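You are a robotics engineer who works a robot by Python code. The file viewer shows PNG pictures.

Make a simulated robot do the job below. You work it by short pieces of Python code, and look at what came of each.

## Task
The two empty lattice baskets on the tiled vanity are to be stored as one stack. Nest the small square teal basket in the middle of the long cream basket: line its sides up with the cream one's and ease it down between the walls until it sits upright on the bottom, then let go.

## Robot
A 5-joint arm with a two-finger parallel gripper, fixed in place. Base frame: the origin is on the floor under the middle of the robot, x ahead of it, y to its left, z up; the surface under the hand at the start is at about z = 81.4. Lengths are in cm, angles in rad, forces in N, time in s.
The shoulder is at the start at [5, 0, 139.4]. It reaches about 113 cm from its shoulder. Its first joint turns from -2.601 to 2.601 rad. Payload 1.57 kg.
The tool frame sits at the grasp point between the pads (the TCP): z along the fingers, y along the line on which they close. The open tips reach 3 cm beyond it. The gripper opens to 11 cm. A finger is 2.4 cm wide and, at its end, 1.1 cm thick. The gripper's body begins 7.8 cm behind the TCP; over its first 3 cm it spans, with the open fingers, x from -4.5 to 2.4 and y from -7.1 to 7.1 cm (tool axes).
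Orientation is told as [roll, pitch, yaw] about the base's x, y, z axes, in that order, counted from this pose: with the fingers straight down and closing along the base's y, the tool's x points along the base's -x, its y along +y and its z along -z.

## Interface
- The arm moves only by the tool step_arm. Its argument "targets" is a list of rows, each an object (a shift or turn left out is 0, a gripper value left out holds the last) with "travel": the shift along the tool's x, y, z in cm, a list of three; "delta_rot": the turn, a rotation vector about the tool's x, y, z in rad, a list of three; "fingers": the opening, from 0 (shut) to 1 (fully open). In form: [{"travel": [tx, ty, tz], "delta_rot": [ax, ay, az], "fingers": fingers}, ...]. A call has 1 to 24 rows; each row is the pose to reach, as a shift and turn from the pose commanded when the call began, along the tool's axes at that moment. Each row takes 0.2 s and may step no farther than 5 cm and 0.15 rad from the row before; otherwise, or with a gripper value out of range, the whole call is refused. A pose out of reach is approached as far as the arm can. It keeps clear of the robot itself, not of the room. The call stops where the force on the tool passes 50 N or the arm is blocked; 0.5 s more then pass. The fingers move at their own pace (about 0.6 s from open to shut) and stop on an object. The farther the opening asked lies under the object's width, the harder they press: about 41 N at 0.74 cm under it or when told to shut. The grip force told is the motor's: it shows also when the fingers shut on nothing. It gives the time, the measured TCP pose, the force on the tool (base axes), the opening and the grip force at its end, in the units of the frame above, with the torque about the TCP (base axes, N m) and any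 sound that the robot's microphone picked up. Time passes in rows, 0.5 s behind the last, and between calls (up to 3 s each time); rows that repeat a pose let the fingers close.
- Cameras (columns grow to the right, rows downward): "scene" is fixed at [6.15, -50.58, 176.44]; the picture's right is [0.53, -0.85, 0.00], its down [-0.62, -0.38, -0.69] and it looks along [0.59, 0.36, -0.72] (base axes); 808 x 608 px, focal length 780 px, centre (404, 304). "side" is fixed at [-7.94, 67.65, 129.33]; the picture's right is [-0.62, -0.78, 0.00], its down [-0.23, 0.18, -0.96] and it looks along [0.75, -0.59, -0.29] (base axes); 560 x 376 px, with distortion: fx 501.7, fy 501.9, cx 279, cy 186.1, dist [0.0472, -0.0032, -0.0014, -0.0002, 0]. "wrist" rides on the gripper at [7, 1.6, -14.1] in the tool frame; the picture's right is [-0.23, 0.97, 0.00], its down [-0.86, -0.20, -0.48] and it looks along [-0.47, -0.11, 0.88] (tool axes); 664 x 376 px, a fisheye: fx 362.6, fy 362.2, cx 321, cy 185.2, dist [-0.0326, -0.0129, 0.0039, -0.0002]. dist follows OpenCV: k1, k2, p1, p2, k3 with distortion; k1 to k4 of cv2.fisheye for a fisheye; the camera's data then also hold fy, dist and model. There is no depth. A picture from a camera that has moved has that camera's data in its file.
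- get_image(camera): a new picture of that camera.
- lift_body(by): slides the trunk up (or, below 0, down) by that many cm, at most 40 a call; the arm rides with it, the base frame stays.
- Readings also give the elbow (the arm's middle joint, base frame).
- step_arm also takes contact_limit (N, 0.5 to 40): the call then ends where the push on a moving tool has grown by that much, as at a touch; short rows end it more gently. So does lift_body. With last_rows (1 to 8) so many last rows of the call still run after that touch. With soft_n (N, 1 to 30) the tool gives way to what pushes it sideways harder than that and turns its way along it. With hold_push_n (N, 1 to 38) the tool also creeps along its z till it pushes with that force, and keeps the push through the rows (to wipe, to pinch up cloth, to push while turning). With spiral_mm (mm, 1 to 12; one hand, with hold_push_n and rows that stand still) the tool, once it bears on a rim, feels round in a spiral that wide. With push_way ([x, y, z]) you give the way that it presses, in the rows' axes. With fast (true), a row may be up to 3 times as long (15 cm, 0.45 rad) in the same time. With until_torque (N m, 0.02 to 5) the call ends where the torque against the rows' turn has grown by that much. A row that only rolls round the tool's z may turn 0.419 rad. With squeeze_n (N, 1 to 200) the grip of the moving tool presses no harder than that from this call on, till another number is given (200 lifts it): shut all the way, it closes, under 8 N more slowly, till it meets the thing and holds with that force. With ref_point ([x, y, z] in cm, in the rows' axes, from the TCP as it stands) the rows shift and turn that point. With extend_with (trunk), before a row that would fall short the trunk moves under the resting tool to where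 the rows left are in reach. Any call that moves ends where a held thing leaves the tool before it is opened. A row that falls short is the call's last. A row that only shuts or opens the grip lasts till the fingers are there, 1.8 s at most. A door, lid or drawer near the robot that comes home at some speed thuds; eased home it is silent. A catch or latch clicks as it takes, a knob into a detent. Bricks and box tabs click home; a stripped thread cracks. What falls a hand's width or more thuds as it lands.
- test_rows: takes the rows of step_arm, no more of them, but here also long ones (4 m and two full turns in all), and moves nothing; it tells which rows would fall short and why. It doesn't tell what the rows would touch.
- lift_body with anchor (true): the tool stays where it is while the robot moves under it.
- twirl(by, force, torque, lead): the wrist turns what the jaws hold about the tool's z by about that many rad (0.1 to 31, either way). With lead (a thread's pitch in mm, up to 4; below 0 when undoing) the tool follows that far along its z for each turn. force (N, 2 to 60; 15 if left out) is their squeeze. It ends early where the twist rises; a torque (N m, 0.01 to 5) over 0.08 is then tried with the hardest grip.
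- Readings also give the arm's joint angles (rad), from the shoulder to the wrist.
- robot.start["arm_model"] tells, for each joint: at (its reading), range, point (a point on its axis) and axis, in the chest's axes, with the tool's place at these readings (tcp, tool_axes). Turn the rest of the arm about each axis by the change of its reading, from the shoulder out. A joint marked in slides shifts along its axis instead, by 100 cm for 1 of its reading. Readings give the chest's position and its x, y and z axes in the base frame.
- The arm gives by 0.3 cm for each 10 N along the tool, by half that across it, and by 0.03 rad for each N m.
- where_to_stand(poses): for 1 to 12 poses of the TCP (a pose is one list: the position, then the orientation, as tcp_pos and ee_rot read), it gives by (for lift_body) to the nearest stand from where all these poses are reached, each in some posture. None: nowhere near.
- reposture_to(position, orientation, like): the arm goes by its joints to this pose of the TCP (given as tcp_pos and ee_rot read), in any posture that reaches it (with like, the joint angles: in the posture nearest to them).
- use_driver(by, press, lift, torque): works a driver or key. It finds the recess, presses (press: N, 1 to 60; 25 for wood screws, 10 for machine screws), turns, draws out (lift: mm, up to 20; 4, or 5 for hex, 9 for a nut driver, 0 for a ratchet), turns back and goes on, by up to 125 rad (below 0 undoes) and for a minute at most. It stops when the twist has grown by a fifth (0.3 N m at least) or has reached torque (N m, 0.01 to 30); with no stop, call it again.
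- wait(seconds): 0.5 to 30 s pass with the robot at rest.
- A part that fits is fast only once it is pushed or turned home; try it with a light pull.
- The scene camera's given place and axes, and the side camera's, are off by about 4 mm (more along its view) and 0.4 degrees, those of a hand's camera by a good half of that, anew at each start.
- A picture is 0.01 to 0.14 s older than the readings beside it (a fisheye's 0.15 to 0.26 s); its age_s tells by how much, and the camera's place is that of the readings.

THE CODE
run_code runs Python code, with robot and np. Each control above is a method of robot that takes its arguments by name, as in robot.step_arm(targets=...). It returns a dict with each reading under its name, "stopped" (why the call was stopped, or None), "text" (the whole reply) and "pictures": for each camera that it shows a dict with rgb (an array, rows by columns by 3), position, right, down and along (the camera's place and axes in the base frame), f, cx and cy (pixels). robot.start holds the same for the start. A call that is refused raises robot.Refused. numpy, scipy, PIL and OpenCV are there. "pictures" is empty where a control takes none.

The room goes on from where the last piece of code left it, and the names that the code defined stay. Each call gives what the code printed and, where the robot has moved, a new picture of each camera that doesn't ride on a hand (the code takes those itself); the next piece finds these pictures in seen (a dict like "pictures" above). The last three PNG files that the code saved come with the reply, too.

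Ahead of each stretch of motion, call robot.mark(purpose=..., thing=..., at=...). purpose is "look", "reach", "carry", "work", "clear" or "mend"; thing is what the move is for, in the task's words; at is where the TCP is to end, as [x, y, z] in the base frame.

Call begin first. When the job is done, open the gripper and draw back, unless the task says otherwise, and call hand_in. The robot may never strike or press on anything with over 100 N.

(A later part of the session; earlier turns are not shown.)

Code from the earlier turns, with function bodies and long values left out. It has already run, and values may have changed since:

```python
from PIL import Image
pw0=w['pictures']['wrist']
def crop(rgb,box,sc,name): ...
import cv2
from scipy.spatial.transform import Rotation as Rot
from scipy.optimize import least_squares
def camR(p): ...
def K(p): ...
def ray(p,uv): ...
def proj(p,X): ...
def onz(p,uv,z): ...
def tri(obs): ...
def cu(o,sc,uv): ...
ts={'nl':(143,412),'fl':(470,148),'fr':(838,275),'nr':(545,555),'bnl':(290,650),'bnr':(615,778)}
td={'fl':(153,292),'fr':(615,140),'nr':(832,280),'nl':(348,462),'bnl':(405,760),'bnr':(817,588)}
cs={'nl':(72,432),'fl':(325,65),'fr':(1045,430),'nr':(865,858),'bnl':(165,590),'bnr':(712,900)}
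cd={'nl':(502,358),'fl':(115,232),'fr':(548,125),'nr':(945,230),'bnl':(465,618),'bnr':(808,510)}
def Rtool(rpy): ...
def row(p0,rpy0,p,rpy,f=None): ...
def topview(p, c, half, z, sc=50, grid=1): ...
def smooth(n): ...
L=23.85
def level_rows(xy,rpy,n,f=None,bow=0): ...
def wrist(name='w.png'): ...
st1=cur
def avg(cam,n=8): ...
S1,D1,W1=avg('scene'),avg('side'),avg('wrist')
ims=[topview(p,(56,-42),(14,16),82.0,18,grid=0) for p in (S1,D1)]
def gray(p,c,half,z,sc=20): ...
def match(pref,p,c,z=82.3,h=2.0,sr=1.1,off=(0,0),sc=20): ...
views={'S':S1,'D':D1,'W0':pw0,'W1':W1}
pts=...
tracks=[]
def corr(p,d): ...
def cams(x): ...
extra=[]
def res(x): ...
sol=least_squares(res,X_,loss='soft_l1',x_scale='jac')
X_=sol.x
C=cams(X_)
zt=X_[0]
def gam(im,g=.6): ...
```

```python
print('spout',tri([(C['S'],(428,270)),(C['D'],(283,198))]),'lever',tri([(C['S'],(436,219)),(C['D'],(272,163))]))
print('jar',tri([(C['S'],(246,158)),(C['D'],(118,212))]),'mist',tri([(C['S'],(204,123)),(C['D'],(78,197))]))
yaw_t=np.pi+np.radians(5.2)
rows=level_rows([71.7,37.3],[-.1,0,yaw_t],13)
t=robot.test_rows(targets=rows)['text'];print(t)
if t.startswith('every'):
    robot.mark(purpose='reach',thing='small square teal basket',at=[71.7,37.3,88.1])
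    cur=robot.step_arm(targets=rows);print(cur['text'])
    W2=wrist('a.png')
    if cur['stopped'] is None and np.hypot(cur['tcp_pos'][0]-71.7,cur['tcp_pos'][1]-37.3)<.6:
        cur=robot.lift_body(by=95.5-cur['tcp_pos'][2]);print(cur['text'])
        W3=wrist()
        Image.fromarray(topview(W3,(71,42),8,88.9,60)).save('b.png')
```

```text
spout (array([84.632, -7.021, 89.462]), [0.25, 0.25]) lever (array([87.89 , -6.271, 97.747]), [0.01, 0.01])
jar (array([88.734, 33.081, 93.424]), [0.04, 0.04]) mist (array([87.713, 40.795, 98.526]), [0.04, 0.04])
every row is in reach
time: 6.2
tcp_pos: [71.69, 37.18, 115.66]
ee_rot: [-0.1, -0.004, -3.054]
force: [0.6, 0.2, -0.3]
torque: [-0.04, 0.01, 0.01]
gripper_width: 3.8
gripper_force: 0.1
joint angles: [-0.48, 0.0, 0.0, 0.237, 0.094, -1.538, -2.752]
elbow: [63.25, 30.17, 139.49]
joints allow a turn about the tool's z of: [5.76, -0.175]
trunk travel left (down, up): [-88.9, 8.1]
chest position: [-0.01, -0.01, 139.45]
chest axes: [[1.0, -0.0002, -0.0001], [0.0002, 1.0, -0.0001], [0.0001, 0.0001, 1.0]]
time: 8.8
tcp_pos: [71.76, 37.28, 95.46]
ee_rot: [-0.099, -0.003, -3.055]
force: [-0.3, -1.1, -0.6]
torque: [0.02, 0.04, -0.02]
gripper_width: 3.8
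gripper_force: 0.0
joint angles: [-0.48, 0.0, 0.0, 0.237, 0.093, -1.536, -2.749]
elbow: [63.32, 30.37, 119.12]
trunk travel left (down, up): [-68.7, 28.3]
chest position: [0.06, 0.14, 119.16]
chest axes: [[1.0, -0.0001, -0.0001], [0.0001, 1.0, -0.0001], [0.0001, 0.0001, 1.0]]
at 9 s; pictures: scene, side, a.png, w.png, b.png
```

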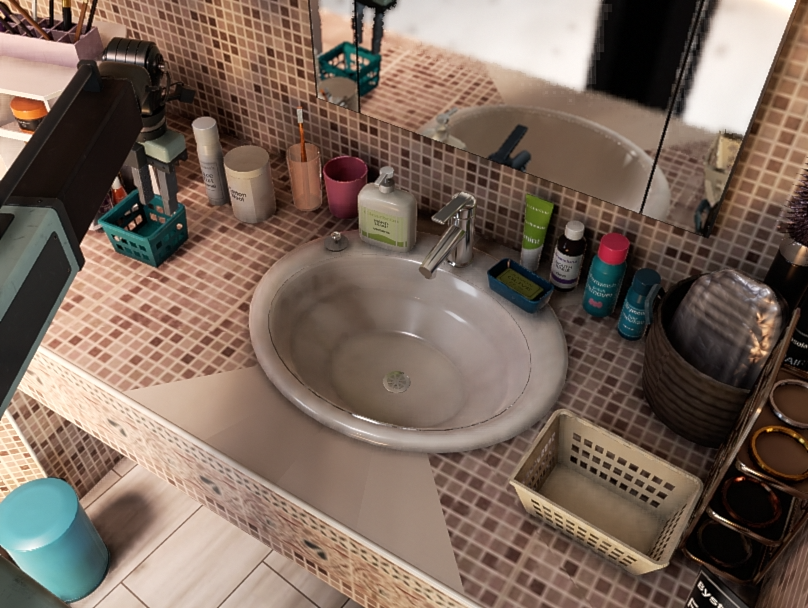

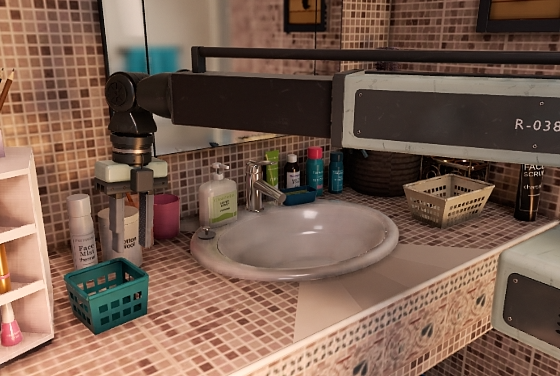

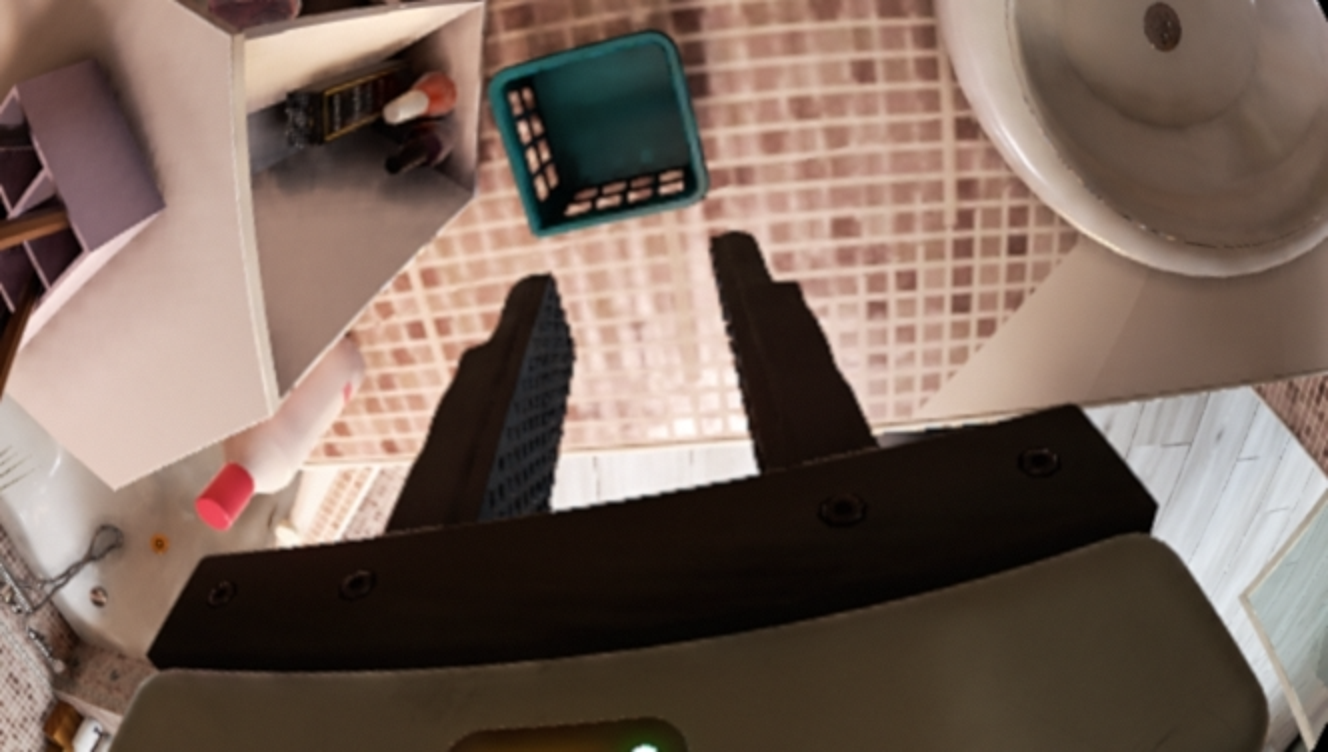

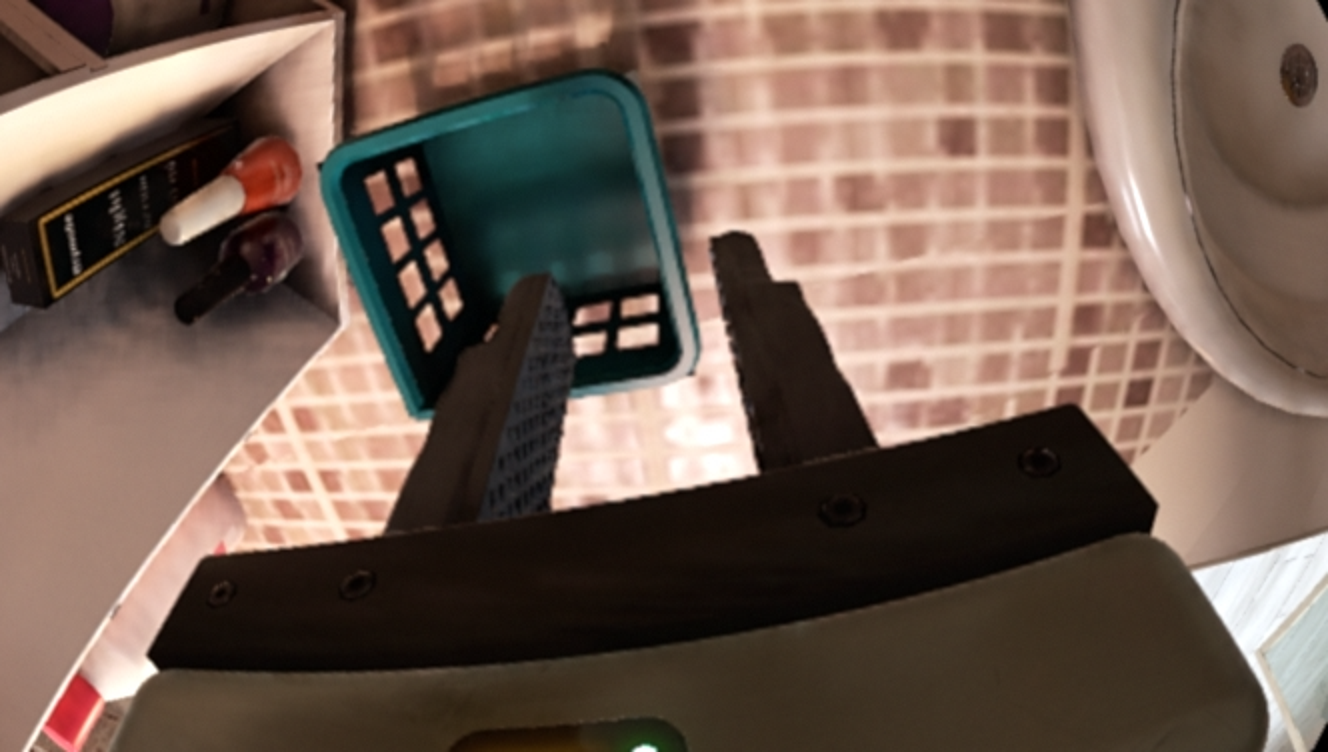

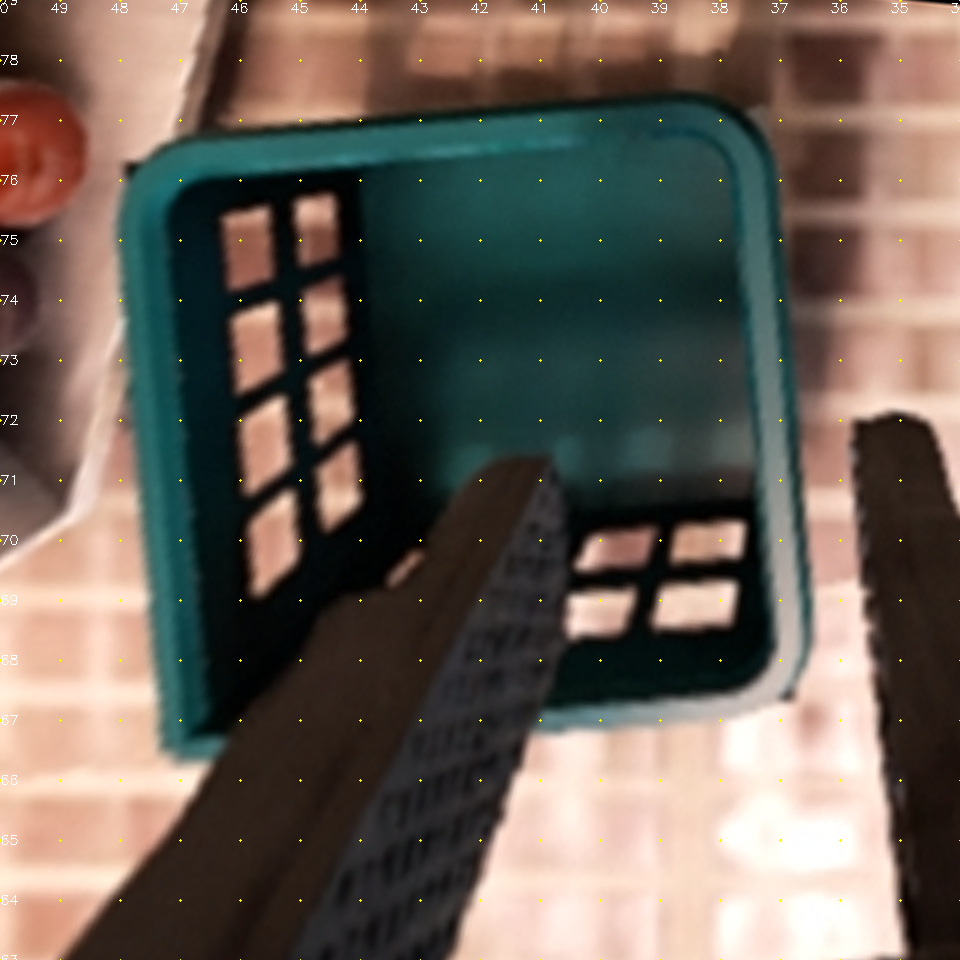

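```python
st3=cur
views={'S':S1,'D':D1,'W0':pw0,'W1':W1,'W2':W2,'W3':W3}
tracks=[]
pts=[(x,y) for x in np.arange(48,82,2.5) for y in np.arange(21,56,2.5) if (x<64 or y<35)]+[(x,y) for x in np.arange(48,57,2.5) for y in np.arange(-52,-29,2.5)]+[(60,-30),(62,-30)]
for c in pts:
    o={'S':proj(C['S'],[*c,zt])[0]}
    for k in views:
        if k=='S' or (k!='D' and c[1]<0): continue
        m=match(C['S'],C.get(k,views[k]),c,z=zt,sr=1.1 if k in('W2','W3') else .6,off=(.4,0) if k in('W2','W3') else (0,0))
        if m is not None:o[k]=m
    if len(o)>1: tracks.append((c,o))
print({k:sum(k in o for c,o in tracks) for k in views})
for k in ('W0','W1','W2','W3'):
    print(k,np.median([onz(views[k],o[k],zt)[:2]-c for c,o in tracks if k in o],0))
# rim centre as seen in the wrist views
rimobs={'W1':proj(W1,[71.25,42.25,89.6])[0],'W3':proj(W3,[71.87,42.22,88.9])[0]}
sol=least_squares(res,np.r_[X_,np.zeros(12)],loss='soft_l1',x_scale='jac');X2=sol.x;C2=cams(X2)
print(X2[0],X2[1:].reshape(-1,6))
for k,uv in rimobs.items(): print(k,onz(C2[k],uv,X2[0]+7.2))
print('S bottom centre',onz(C2['S'],proj(C['S'],[71.19,42.42,zt])[0],X2[0]))
# finger overlay
def overlay(p,polys,box,sc,name=None,cols=None):
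    im=np.array(Image.fromarray(p['rgb']).crop(box).resize(((box[2]-box[0])*sc,(box[3]-box[1])*sc),Image.BICUBIC))
    for i,P in enumerate(polys):
        P=np.array(P,float);Q=np.vstack([np.linspace(P[j],P[(j+1)%len(P)],12) for j in range(len(P))])
        uv=(proj(p,Q)+.5-box[:2])*sc
        cv2.polylines(im,[np.round(uv*8).astype(np.int32)],True,cols[i] if cols else (255,255,0),1,cv2.LINE_AA,3)
    if name: Image.fromarray(im).save(name)
    return im
def fingers(st):
    R=Rtool(st['ee_rot']);w=st['gripper_width']/2
    return [np.array([[1.2,sg*w,3],[-1.2,sg*w,3],[-1.2,sg*w,-5],[1.2,sg*w,-5]])@R.T+st['tcp_pos'] for sg in(1,-1)]
overlay(W3,fingers(cur),(200,90,440,270),5,'a.png')
def withrgb(c,p): q=dict(c);q['rgb']=p['rgb'];return q
overlay(withrgb(C2['S'],seen['scene']),fingers(cur),(90,120,210,270),6,'b.png')
overlay(C2['D'],fingers(st1),(60,30,160,170),6,'c.png');
```

```text
{'S': 161, 'D': 127, 'W0': 28, 'W1': 43, 'W2': 52, 'W3': 24}
W0 [-0.069 -0.031]
W1 [ 0.158 -0.266]
W2 [ 0.958 -0.164]
W3 [0.658 0.137]
81.40434681730582 [[ 0.22  -0.051 -0.064 -0.003  0.004 -0.005]
 [ 0.028  0.111 -0.307 -0.005  0.002 -0.003]
 [-0.015  0.086  0.136 -0.002 -0.001  0.003]
 [ 0.023  0.017  0.036 -0.001  0.004 -0.003]
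 [-0.003 -0.04   0.     0.003 -0.005  0.011]
 [ 0.013  0.007  0.124 -0.001 -0.005  0.013]
 [-0.043  0.053 -0.256 -0.002  0.002 -0.002]]
W1 [71.513 42.472 88.604]
W3 [71.531 42.434 88.604]
S bottom centre [71.508 42.464 81.404]
at 9 s; pictures: a.png, b.png, c.png
```

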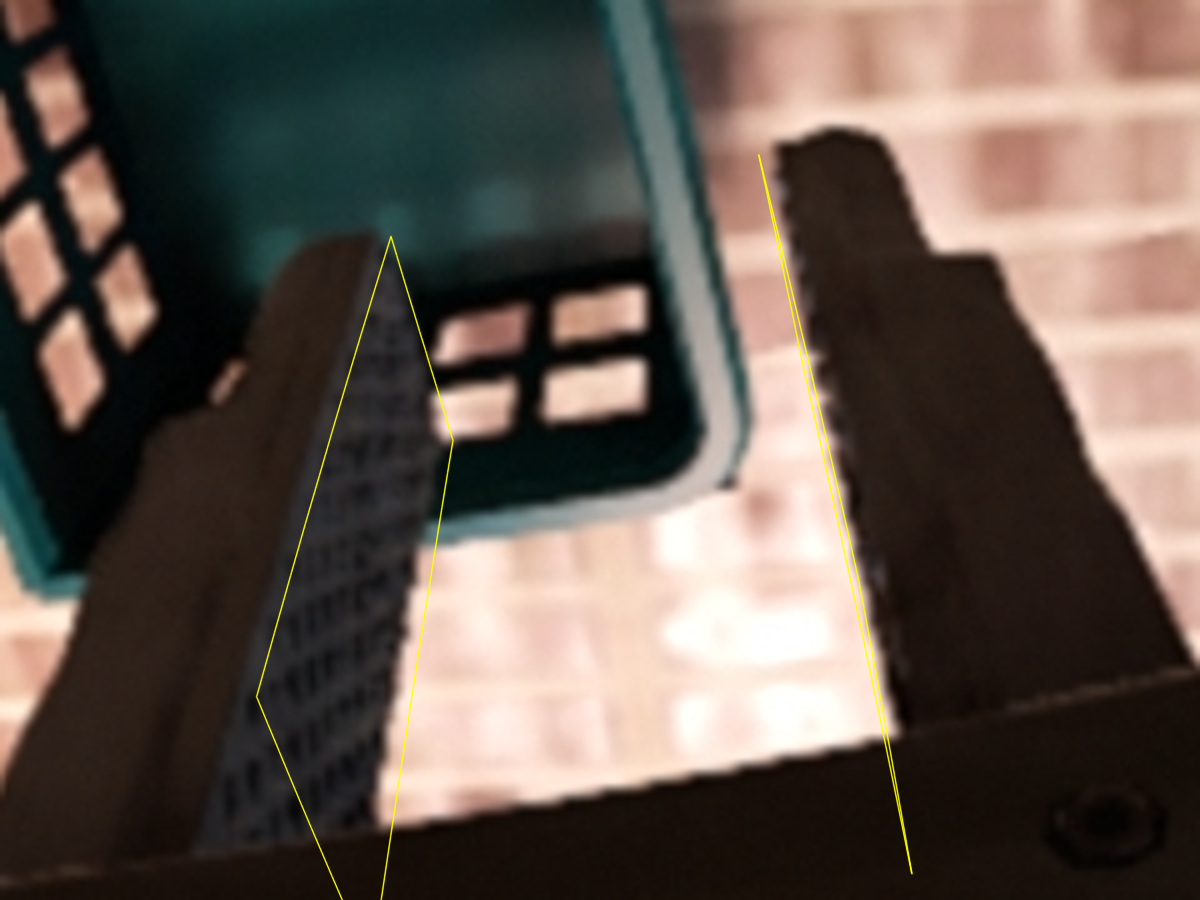

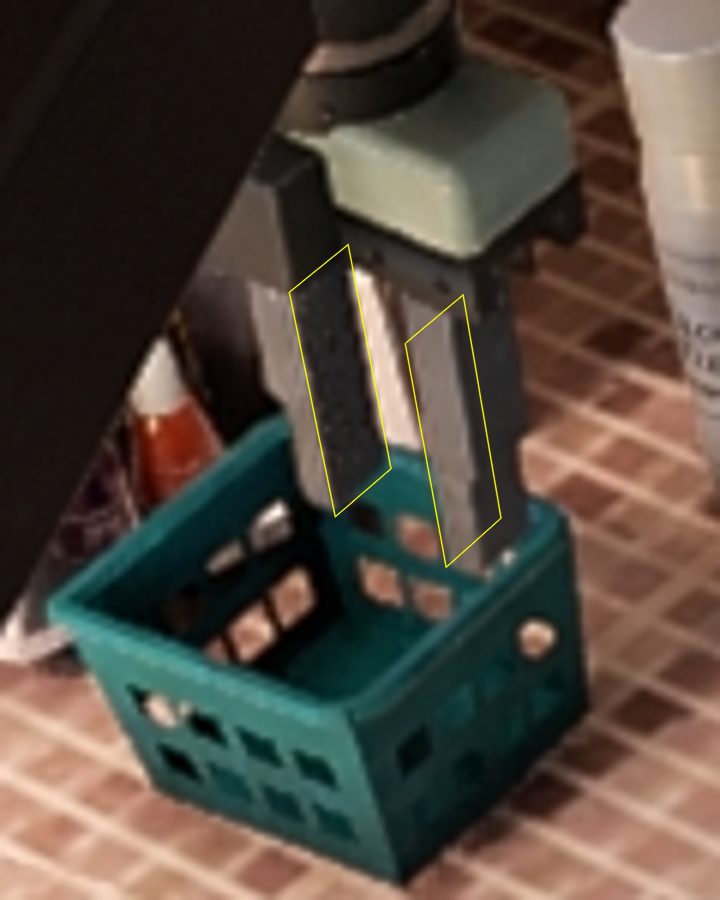

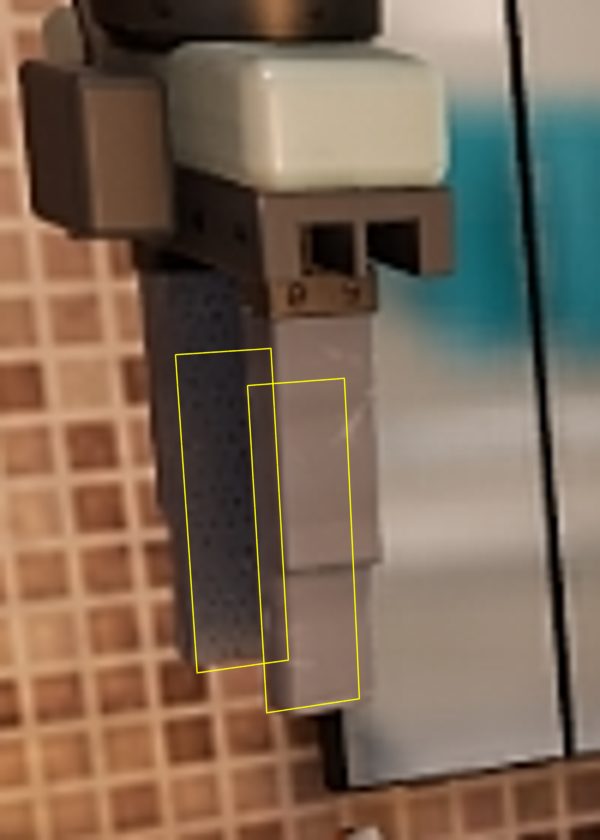

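```python
C=C2;zt=X2[0]
robot.mark(purpose='reach',thing='small square teal basket',at=[71.75,37.3,87.9])
cur=robot.lift_body(by=87.9-cur['tcp_pos'][2]);print(cur['text'])
W4=wrist('a.png');st4=cur
if cur['stopped'] is None and np.linalg.norm(cur['force'])<4:
    cur=robot.step_arm(targets=[{'fingers':0.0}],squeeze_n=25);print(cur['text'])
    W5=wrist();st5=cur
```

```text
time: 10.2
tcp_pos: [71.64, 37.31, 87.97]
ee_rot: [-0.099, -0.003, -3.055]
force: [0.1, 0.9, -0.2]
torque: [0.05, 0.02, 0.04]
gripper_width: 3.8
gripper_force: 0.0
joint angles: [-0.48, 0.0, 0.0, 0.236, 0.093, -1.536, -2.749]
elbow: [63.29, 30.3, 111.48]
trunk travel left (down, up): [-61.1, 35.9]
chest position: [-0.04, 0.01, 111.67]
chest axes: [[1.0, -0.0001, -0.0001], [0.0001, 1.0, -0.0001], [0.0001, 0.0001, 1.0]]
time: 12.4
tcp_pos: [71.69, 37.16, 87.91]
ee_rot: [-0.096, -0.002, -3.055]
force: [0.4, 0.1, 0.5]
mean force: [0.04, 0.09, 0.3]
torque: [-0.03, -0.03, 0.02]
gripper_width: 0.23
gripper_force: 24.6
joint angles: [-0.48, 0.0, 0.0, 0.236, 0.093, -1.536, -2.749]
elbow: [63.19, 30.15, 111.9]
joints allow a turn about the tool's z of: [5.76, -0.175]
trunk travel left (down, up): [-61.1, 35.9]
chest position: [-0.05, 0.0, 111.67]
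chest axes: [[1.0, -0.0001, 0.0], [0.0001, 1.0, 0.0], [0.0, 0.0, 1.0]]
at 12 s; pictures: scene, side, a.png, w.png
```

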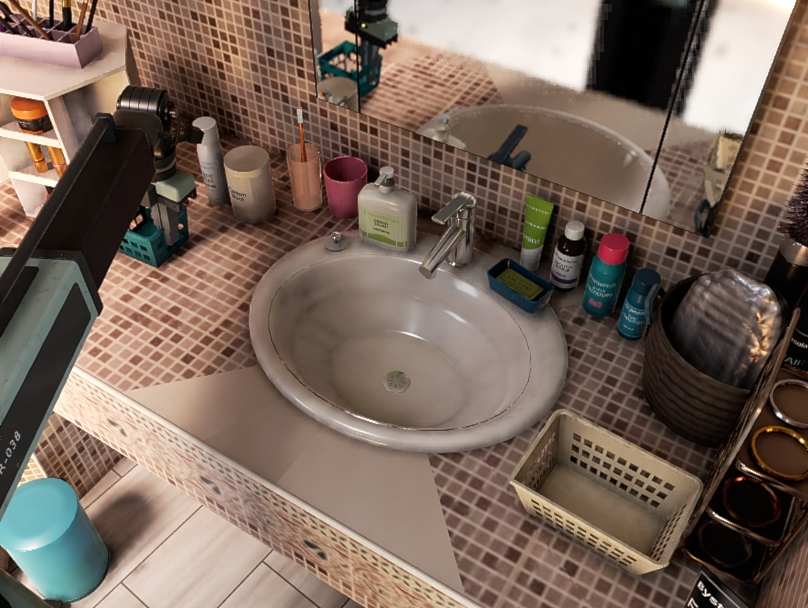

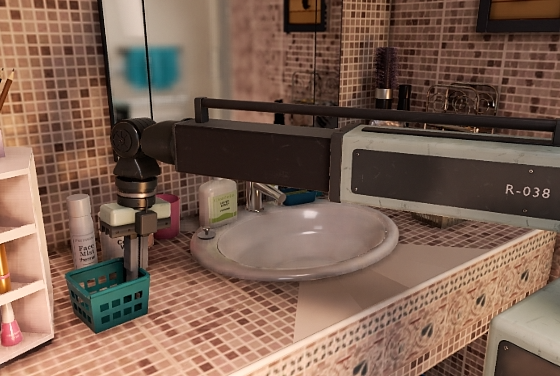

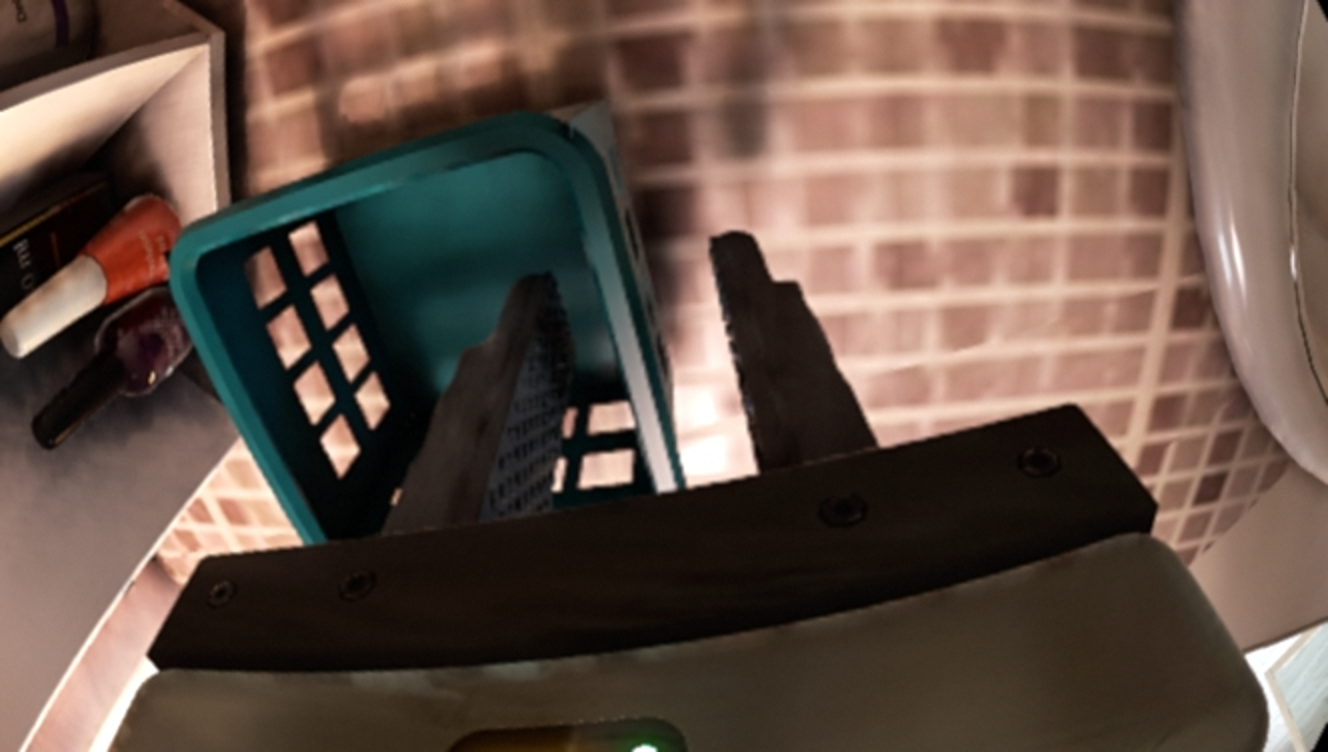

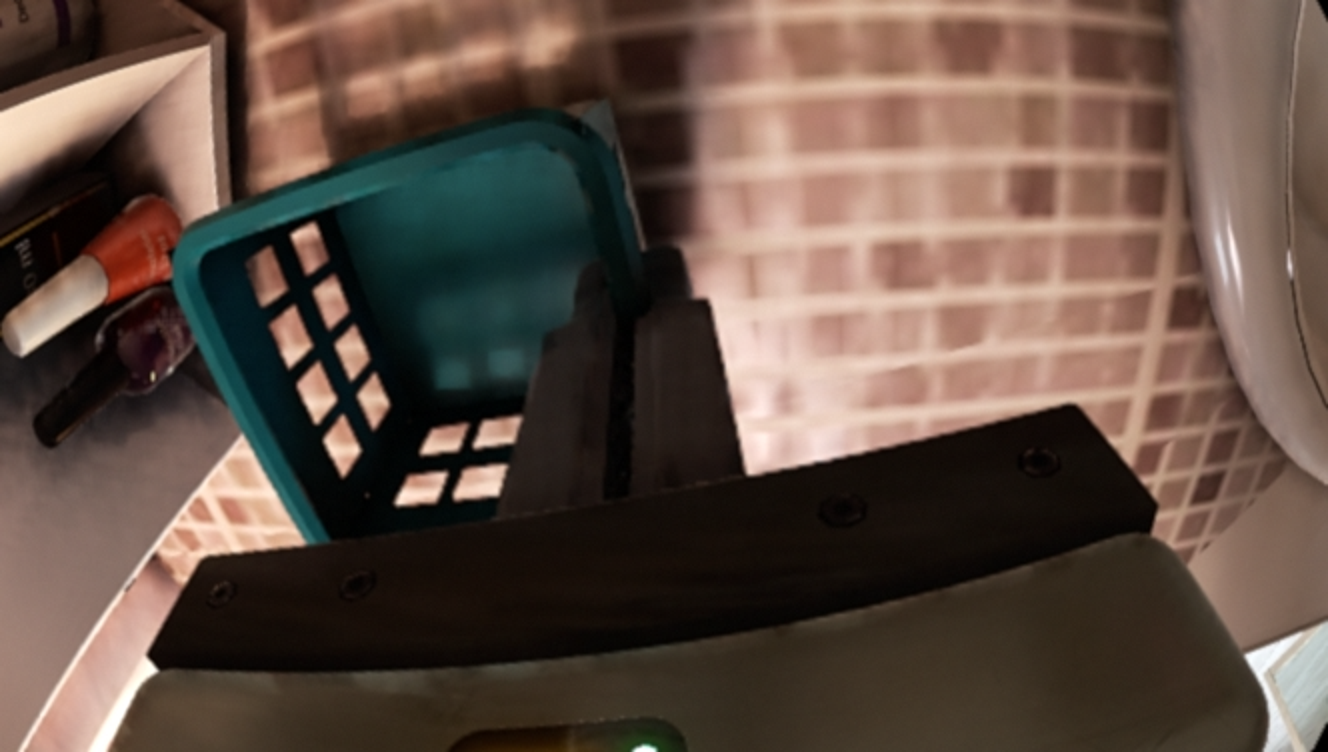

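```python
robot.mark(purpose='carry',thing='small square teal basket',at=[71.7,37.2,100.4])
cur=robot.lift_body(by=12.5);print(cur['text'])
W6=wrist();st6=cur
S6=withrgb(C['S'],avg('scene'));D6=withrgb(C['D'],avg('side'))
def rect(c,yaw,a,b,z,R=None):
    R=Rot.from_euler('z',yaw).as_matrix() if R is None else R
    return np.array([[a/2,b/2,z],[a/2,-b/2,z],[-a/2,-b/2,z],[-a/2,b/2,z]])@R.T+np.array(c)
def teal_polys(c,R): 
    B=rect(c,0,8.5,9.2,0,R);T=rect(c,0,10.0,10.7,7.3,R)
    return [B,T]+[np.array([B[i],T[i]]) for i in range(4)]
Rg=Rtool([-.098,-.003,-3.055]);pg=np.array([71.69,37.26,87.94])
c_t=Rg.T@(np.array([71.52,42.42,zt])-pg);R_t=Rg.T@Rot.from_euler('z',np.radians(4.9)).as_matrix()
def held(st):
    R=Rtool(st['ee_rot']);return R@c_t+st['tcp_pos'],R@R_t
overlay(D6,teal_polys(*held(cur)),(40,180,170,290),8,'a.png')
for k in cs: print('cream',k,*tri([(C['S'],cu((495,395),5,cs[k])),(C['D'],cu((390,160),9,cd[k]))]))
Image.fromarray(topview(C['S'],(63.5,-45.5),(9,13),zt+8.7,45)).save('b.png')
```

```text
time: 14.4
tcp_pos: [71.93, 37.32, 100.49]
ee_rot: [-0.095, -0.002, -3.055]
force: [-0.3, 0.2, -1.0]
torque: [-0.06, -0.04, 0.0]
gripper_width: 0.23
gripper_force: 25.0
joint angles: [-0.48, 0.0, 0.0, 0.237, 0.091, -1.538, -2.749]
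elbow: [63.07, 30.42, 124.36]
trunk travel left (down, up): [-73.6, 23.4]
chest position: [-0.0, 0.02, 124.16]
chest axes: [[1.0, -0.0001, -0.0002], [0.0001, 1.0, -0.0001], [0.0002, 0.0001, 1.0]]
cream nl [ 57.169 -35.389  90.225] [0.11, 0.11]
cream fl [ 70.766 -36.213  90.353] [0.02, 0.02]
cream fr [ 69.85  -56.211  90.401] [0.09, 0.09]
cream nr [ 56.611 -56.082  90.185] [0.12, 0.12]
cream bnl [ 59.266 -38.128  81.428] [0.04, 0.04]
cream bnr [ 58.461 -53.713  81.477] [0.22, 0.22]
at 14 s; pictures: scene, side, w.png, a.png, b.png
```

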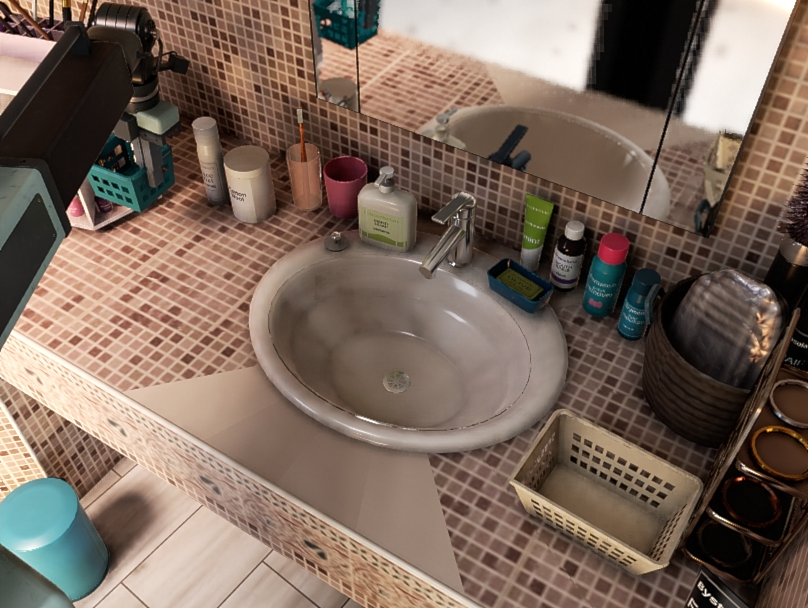

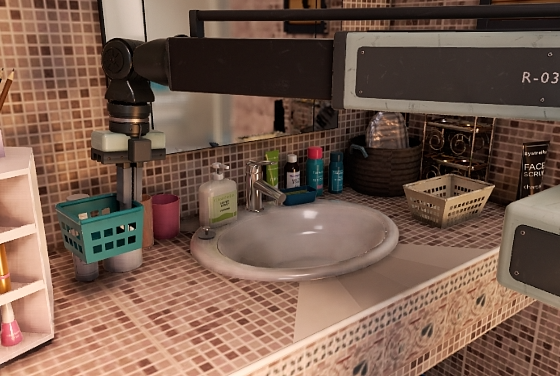

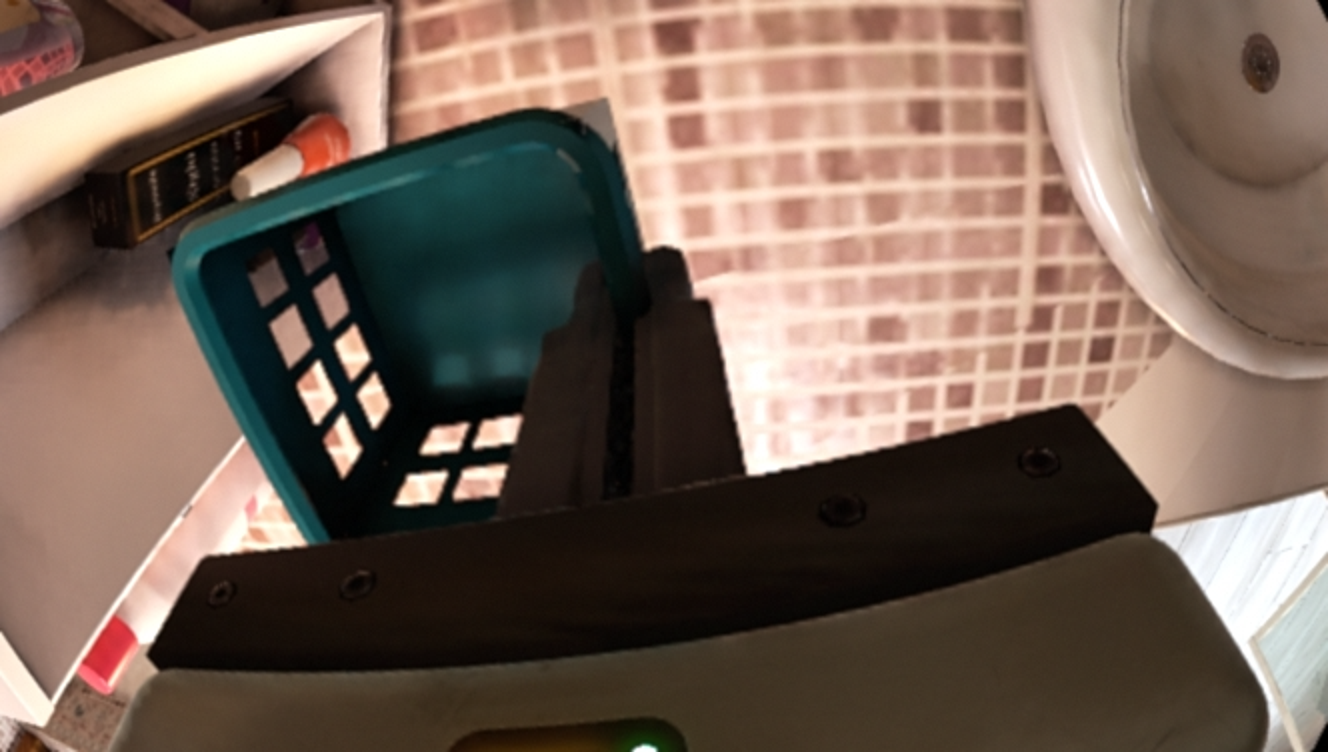

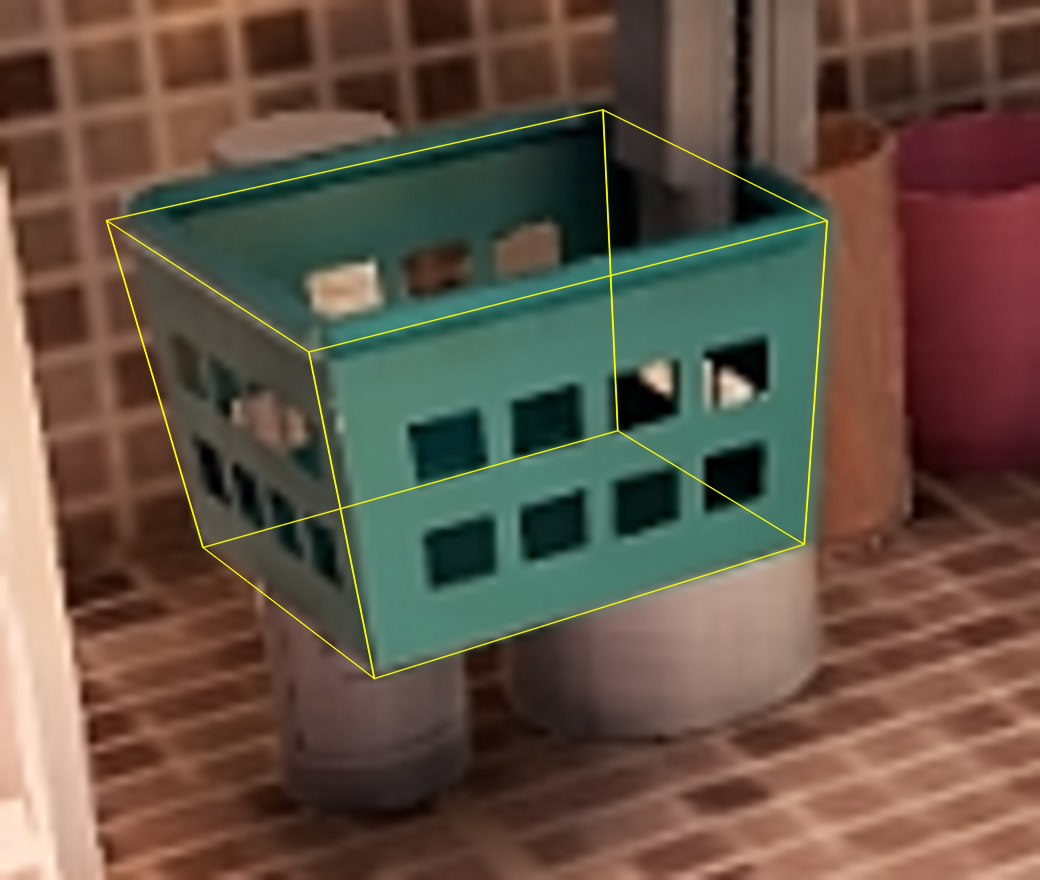

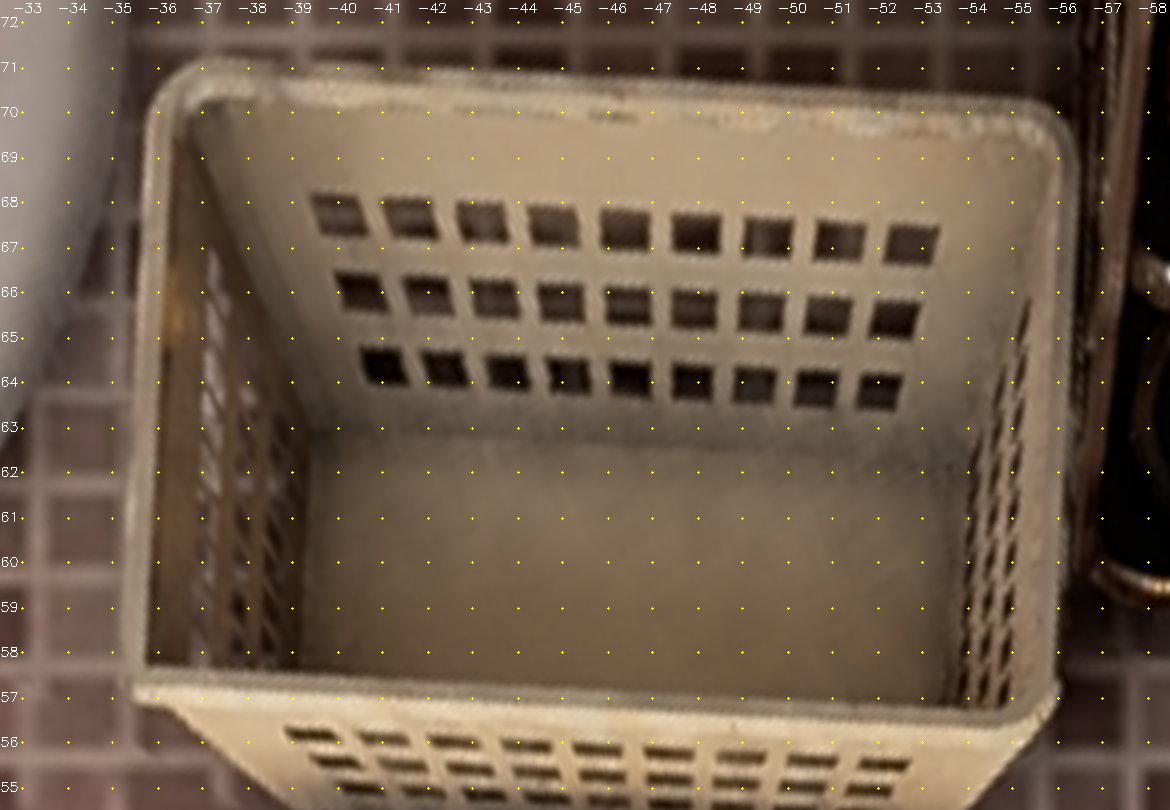

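```python
def level_rows(xy,rpy,n,f=None,bow=0,ra=None):
    a=np.array(cur['tcp_pos'],float);ra=np.array(cur['ee_rot'] if ra is None else ra,float);f0=min(1,cur['gripper_width']/11)
    c0=-Rtool(ra)[2,2];out=[];prev=np.zeros(3)
    for t in smooth(n):
        r=ra+(np.array(rpy)-ra)*t
        p=np.r_[a[:2]+(np.array(xy)-a[:2])*t,a[2]+L*(c0+Rtool(r)[2,2])]
        p[0]+=bow*4*t*(1-t)
        q=row(a,ra,p,r,None if f is None else f0+(f-f0)*t)
        v=np.array(q['delta_rot'])
        if np.linalg.norm(v-prev)>3: v=v*(1-2*np.pi/np.linalg.norm(v));q['delta_rot']=[float(e) for e in v]
        prev=v;out.append(q)
    return out
rpy_e=[-.097,-.002,np.radians(-2.75)]
tgt=np.array([63.55,-45.8])-(Rtool(rpy_e)@c_t)[:2];print(tgt)
ra=np.array(cur['ee_rot']);ra[2]%=2*np.pi
rows=level_rows(tgt,rpy_e,24,bow=-1,ra=ra)
t=robot.test_rows(targets=rows)['text'];print(t)
if t.startswith('every'):
    robot.mark(purpose='carry',thing='small square teal basket',at=[float(tgt[0]),float(tgt[1]),100.4])
    cur=robot.step_arm(targets=rows);print(cur['text'])
    W7=wrist();st7=cur
    Image.fromarray(topview(W7,(63.5,-45.5),(9,13),zt+8.7,45)).save('b.png')
```

```text
[ 64.08  -40.671]
every row is in reach
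time: 19.4
tcp_pos: [64.29, -38.35, 100.33]
ee_rot: [-0.089, -0.006, 0.056]
force: [-1.0, -0.9, -1.4]
torque: [0.03, 0.01, 0.0]
gripper_width: 0.23
gripper_force: 25.3
joint angles: [0.55, 0.0, 0.0, 0.173, -0.072, -1.515, -0.606]
elbow: [55.32, -30.77, 124.5]
out of reach, approached as far as the arm can: row 23 (row 23: the arm can't take that pose from this posture; short by 1.2 cm and 0.052 rad)
joints allow a turn about the tool's z of: [3.491, -2.269]
trunk travel left (down, up): [-73.6, 23.4]
chest position: [-0.0, 0.01, 124.16]
chest axes: [[1.0, 0.0, -0.0001], [0.0, 1.0, 0.0], [0.0001, 0.0, 1.0]]
at 19 s; pictures: scene, side, w.png, b.png
```

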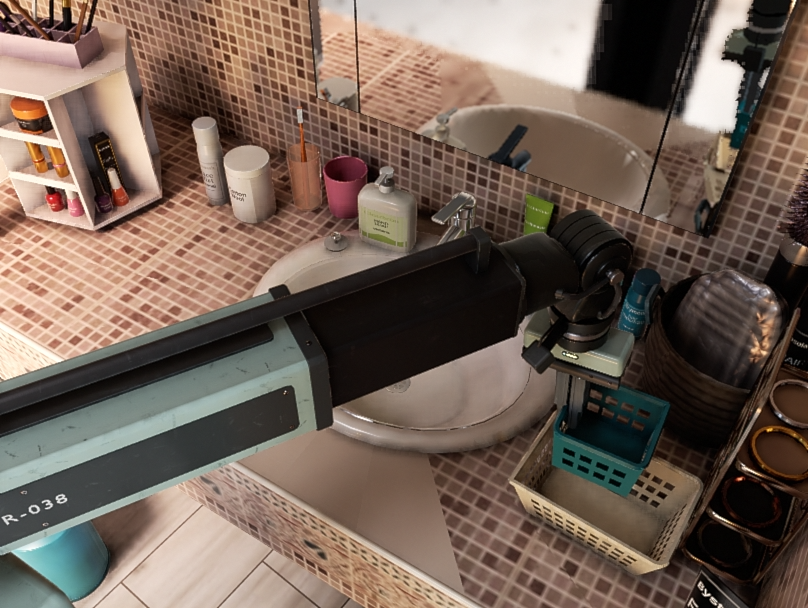

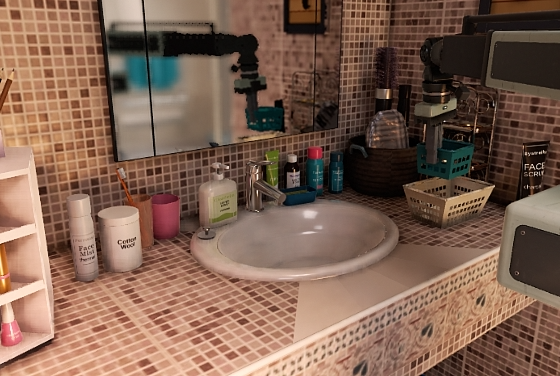

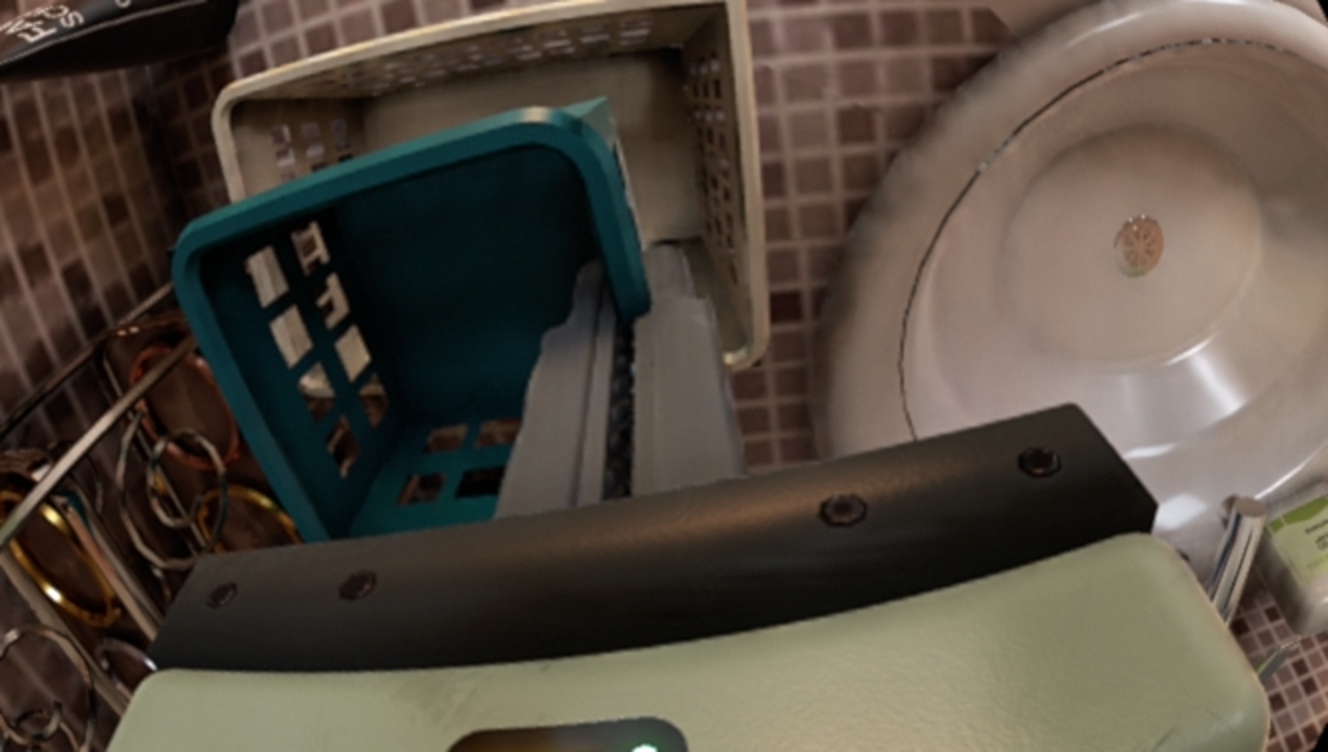

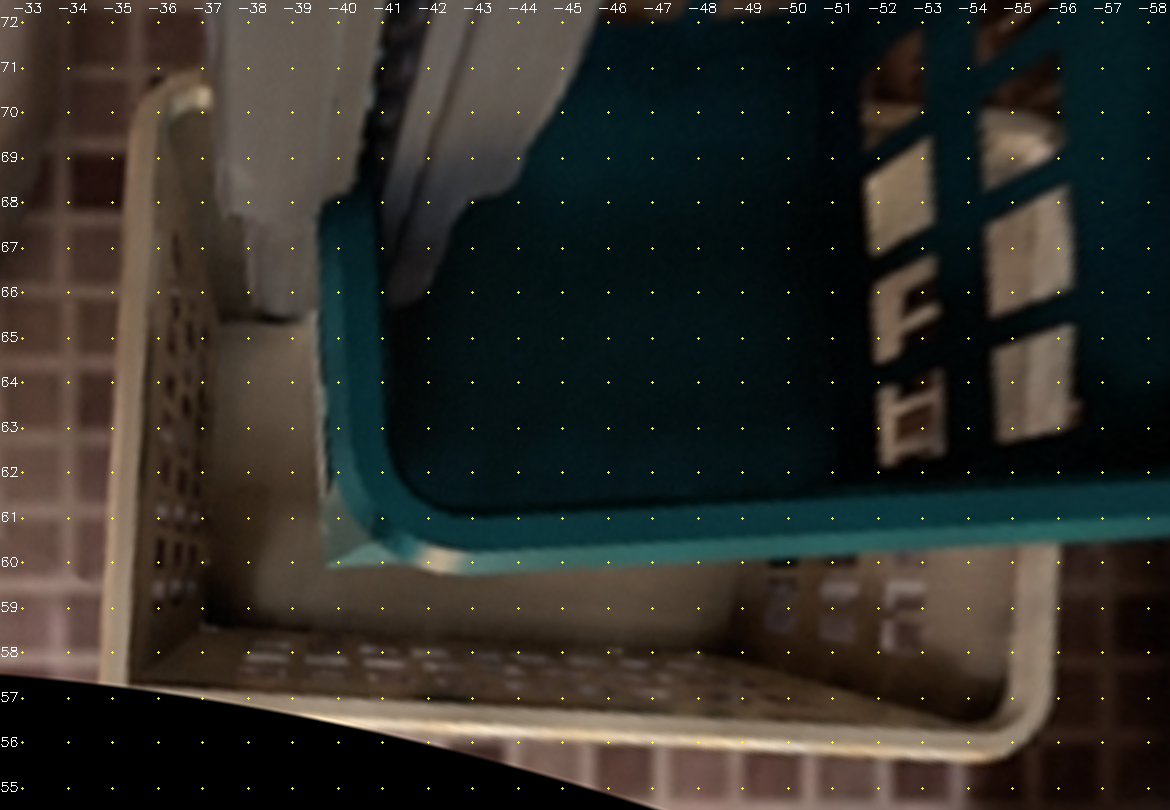

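```python
S7=withrgb(C['S'],avg('scene'));D7=withrgb(C['D'],avg('side'));W7=avg('wrist')
c,R=held(cur);print(c,Rot.from_matrix(R).as_euler('xyz'),W7['position'])
Image.fromarray(gam(topview(W7,(64,-43.5),(7,8),c[2]+7.3,70))).save('a.png')
def cream_polys(c,yaw):
    B=rect(c,yaw,9.4,15.8,0);T=rect(c,yaw,13.7,20.3,8.7)
    return [B,T]
cc=np.array([63.6,-45.9,zt]);cy=np.radians(-2.75)
overlay(S7,teal_polys(c,R)+cream_polys(cc,cy),(500,370,720,590),5,'b.png')
overlay(D7,teal_polys(c,R)+cream_polys(cc,cy),(390,110,510,240),9,'c.png')
for dz in np.arange(-.9,.91,.15):
    a=np.array(cur['tcp_pos']);print(round(dz,2),robot.test_rows(targets=[row(a,cur['ee_rot'],a+[-.3,-2,dz],rpy_e)])['text'][:40])
```

```text
[ 64.319 -43.453  93.747] [-0.009  0.003 -3.087] [ 57.02 -35.79 114.3 ]
-0.9 would fall short: row 1 (row 1: the arm 
-0.75 would fall short: row 1 (row 1: the arm 
-0.6 would fall short: row 1 (row 1: the arm 
-0.45 would fall short: row 1 (row 1: the arm 
-0.3 would fall short: row 1 (row 1: the arm 
-0.15 every row is in reach
0.0 every row is in reach
0.15 every row is in reach
0.3 would fall short: row 1 (row 1: the arm 
0.45 would fall short: row 1 (row 1: the arm 
0.6 would fall short: row 1 (row 1: the arm 
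0.75 would fall short: row 1 (row 1: the arm 
0.9 would fall short: row 1 (row 1: the arm
at 19 s; pictures: scene, side, a.png, b.png, c.png
```

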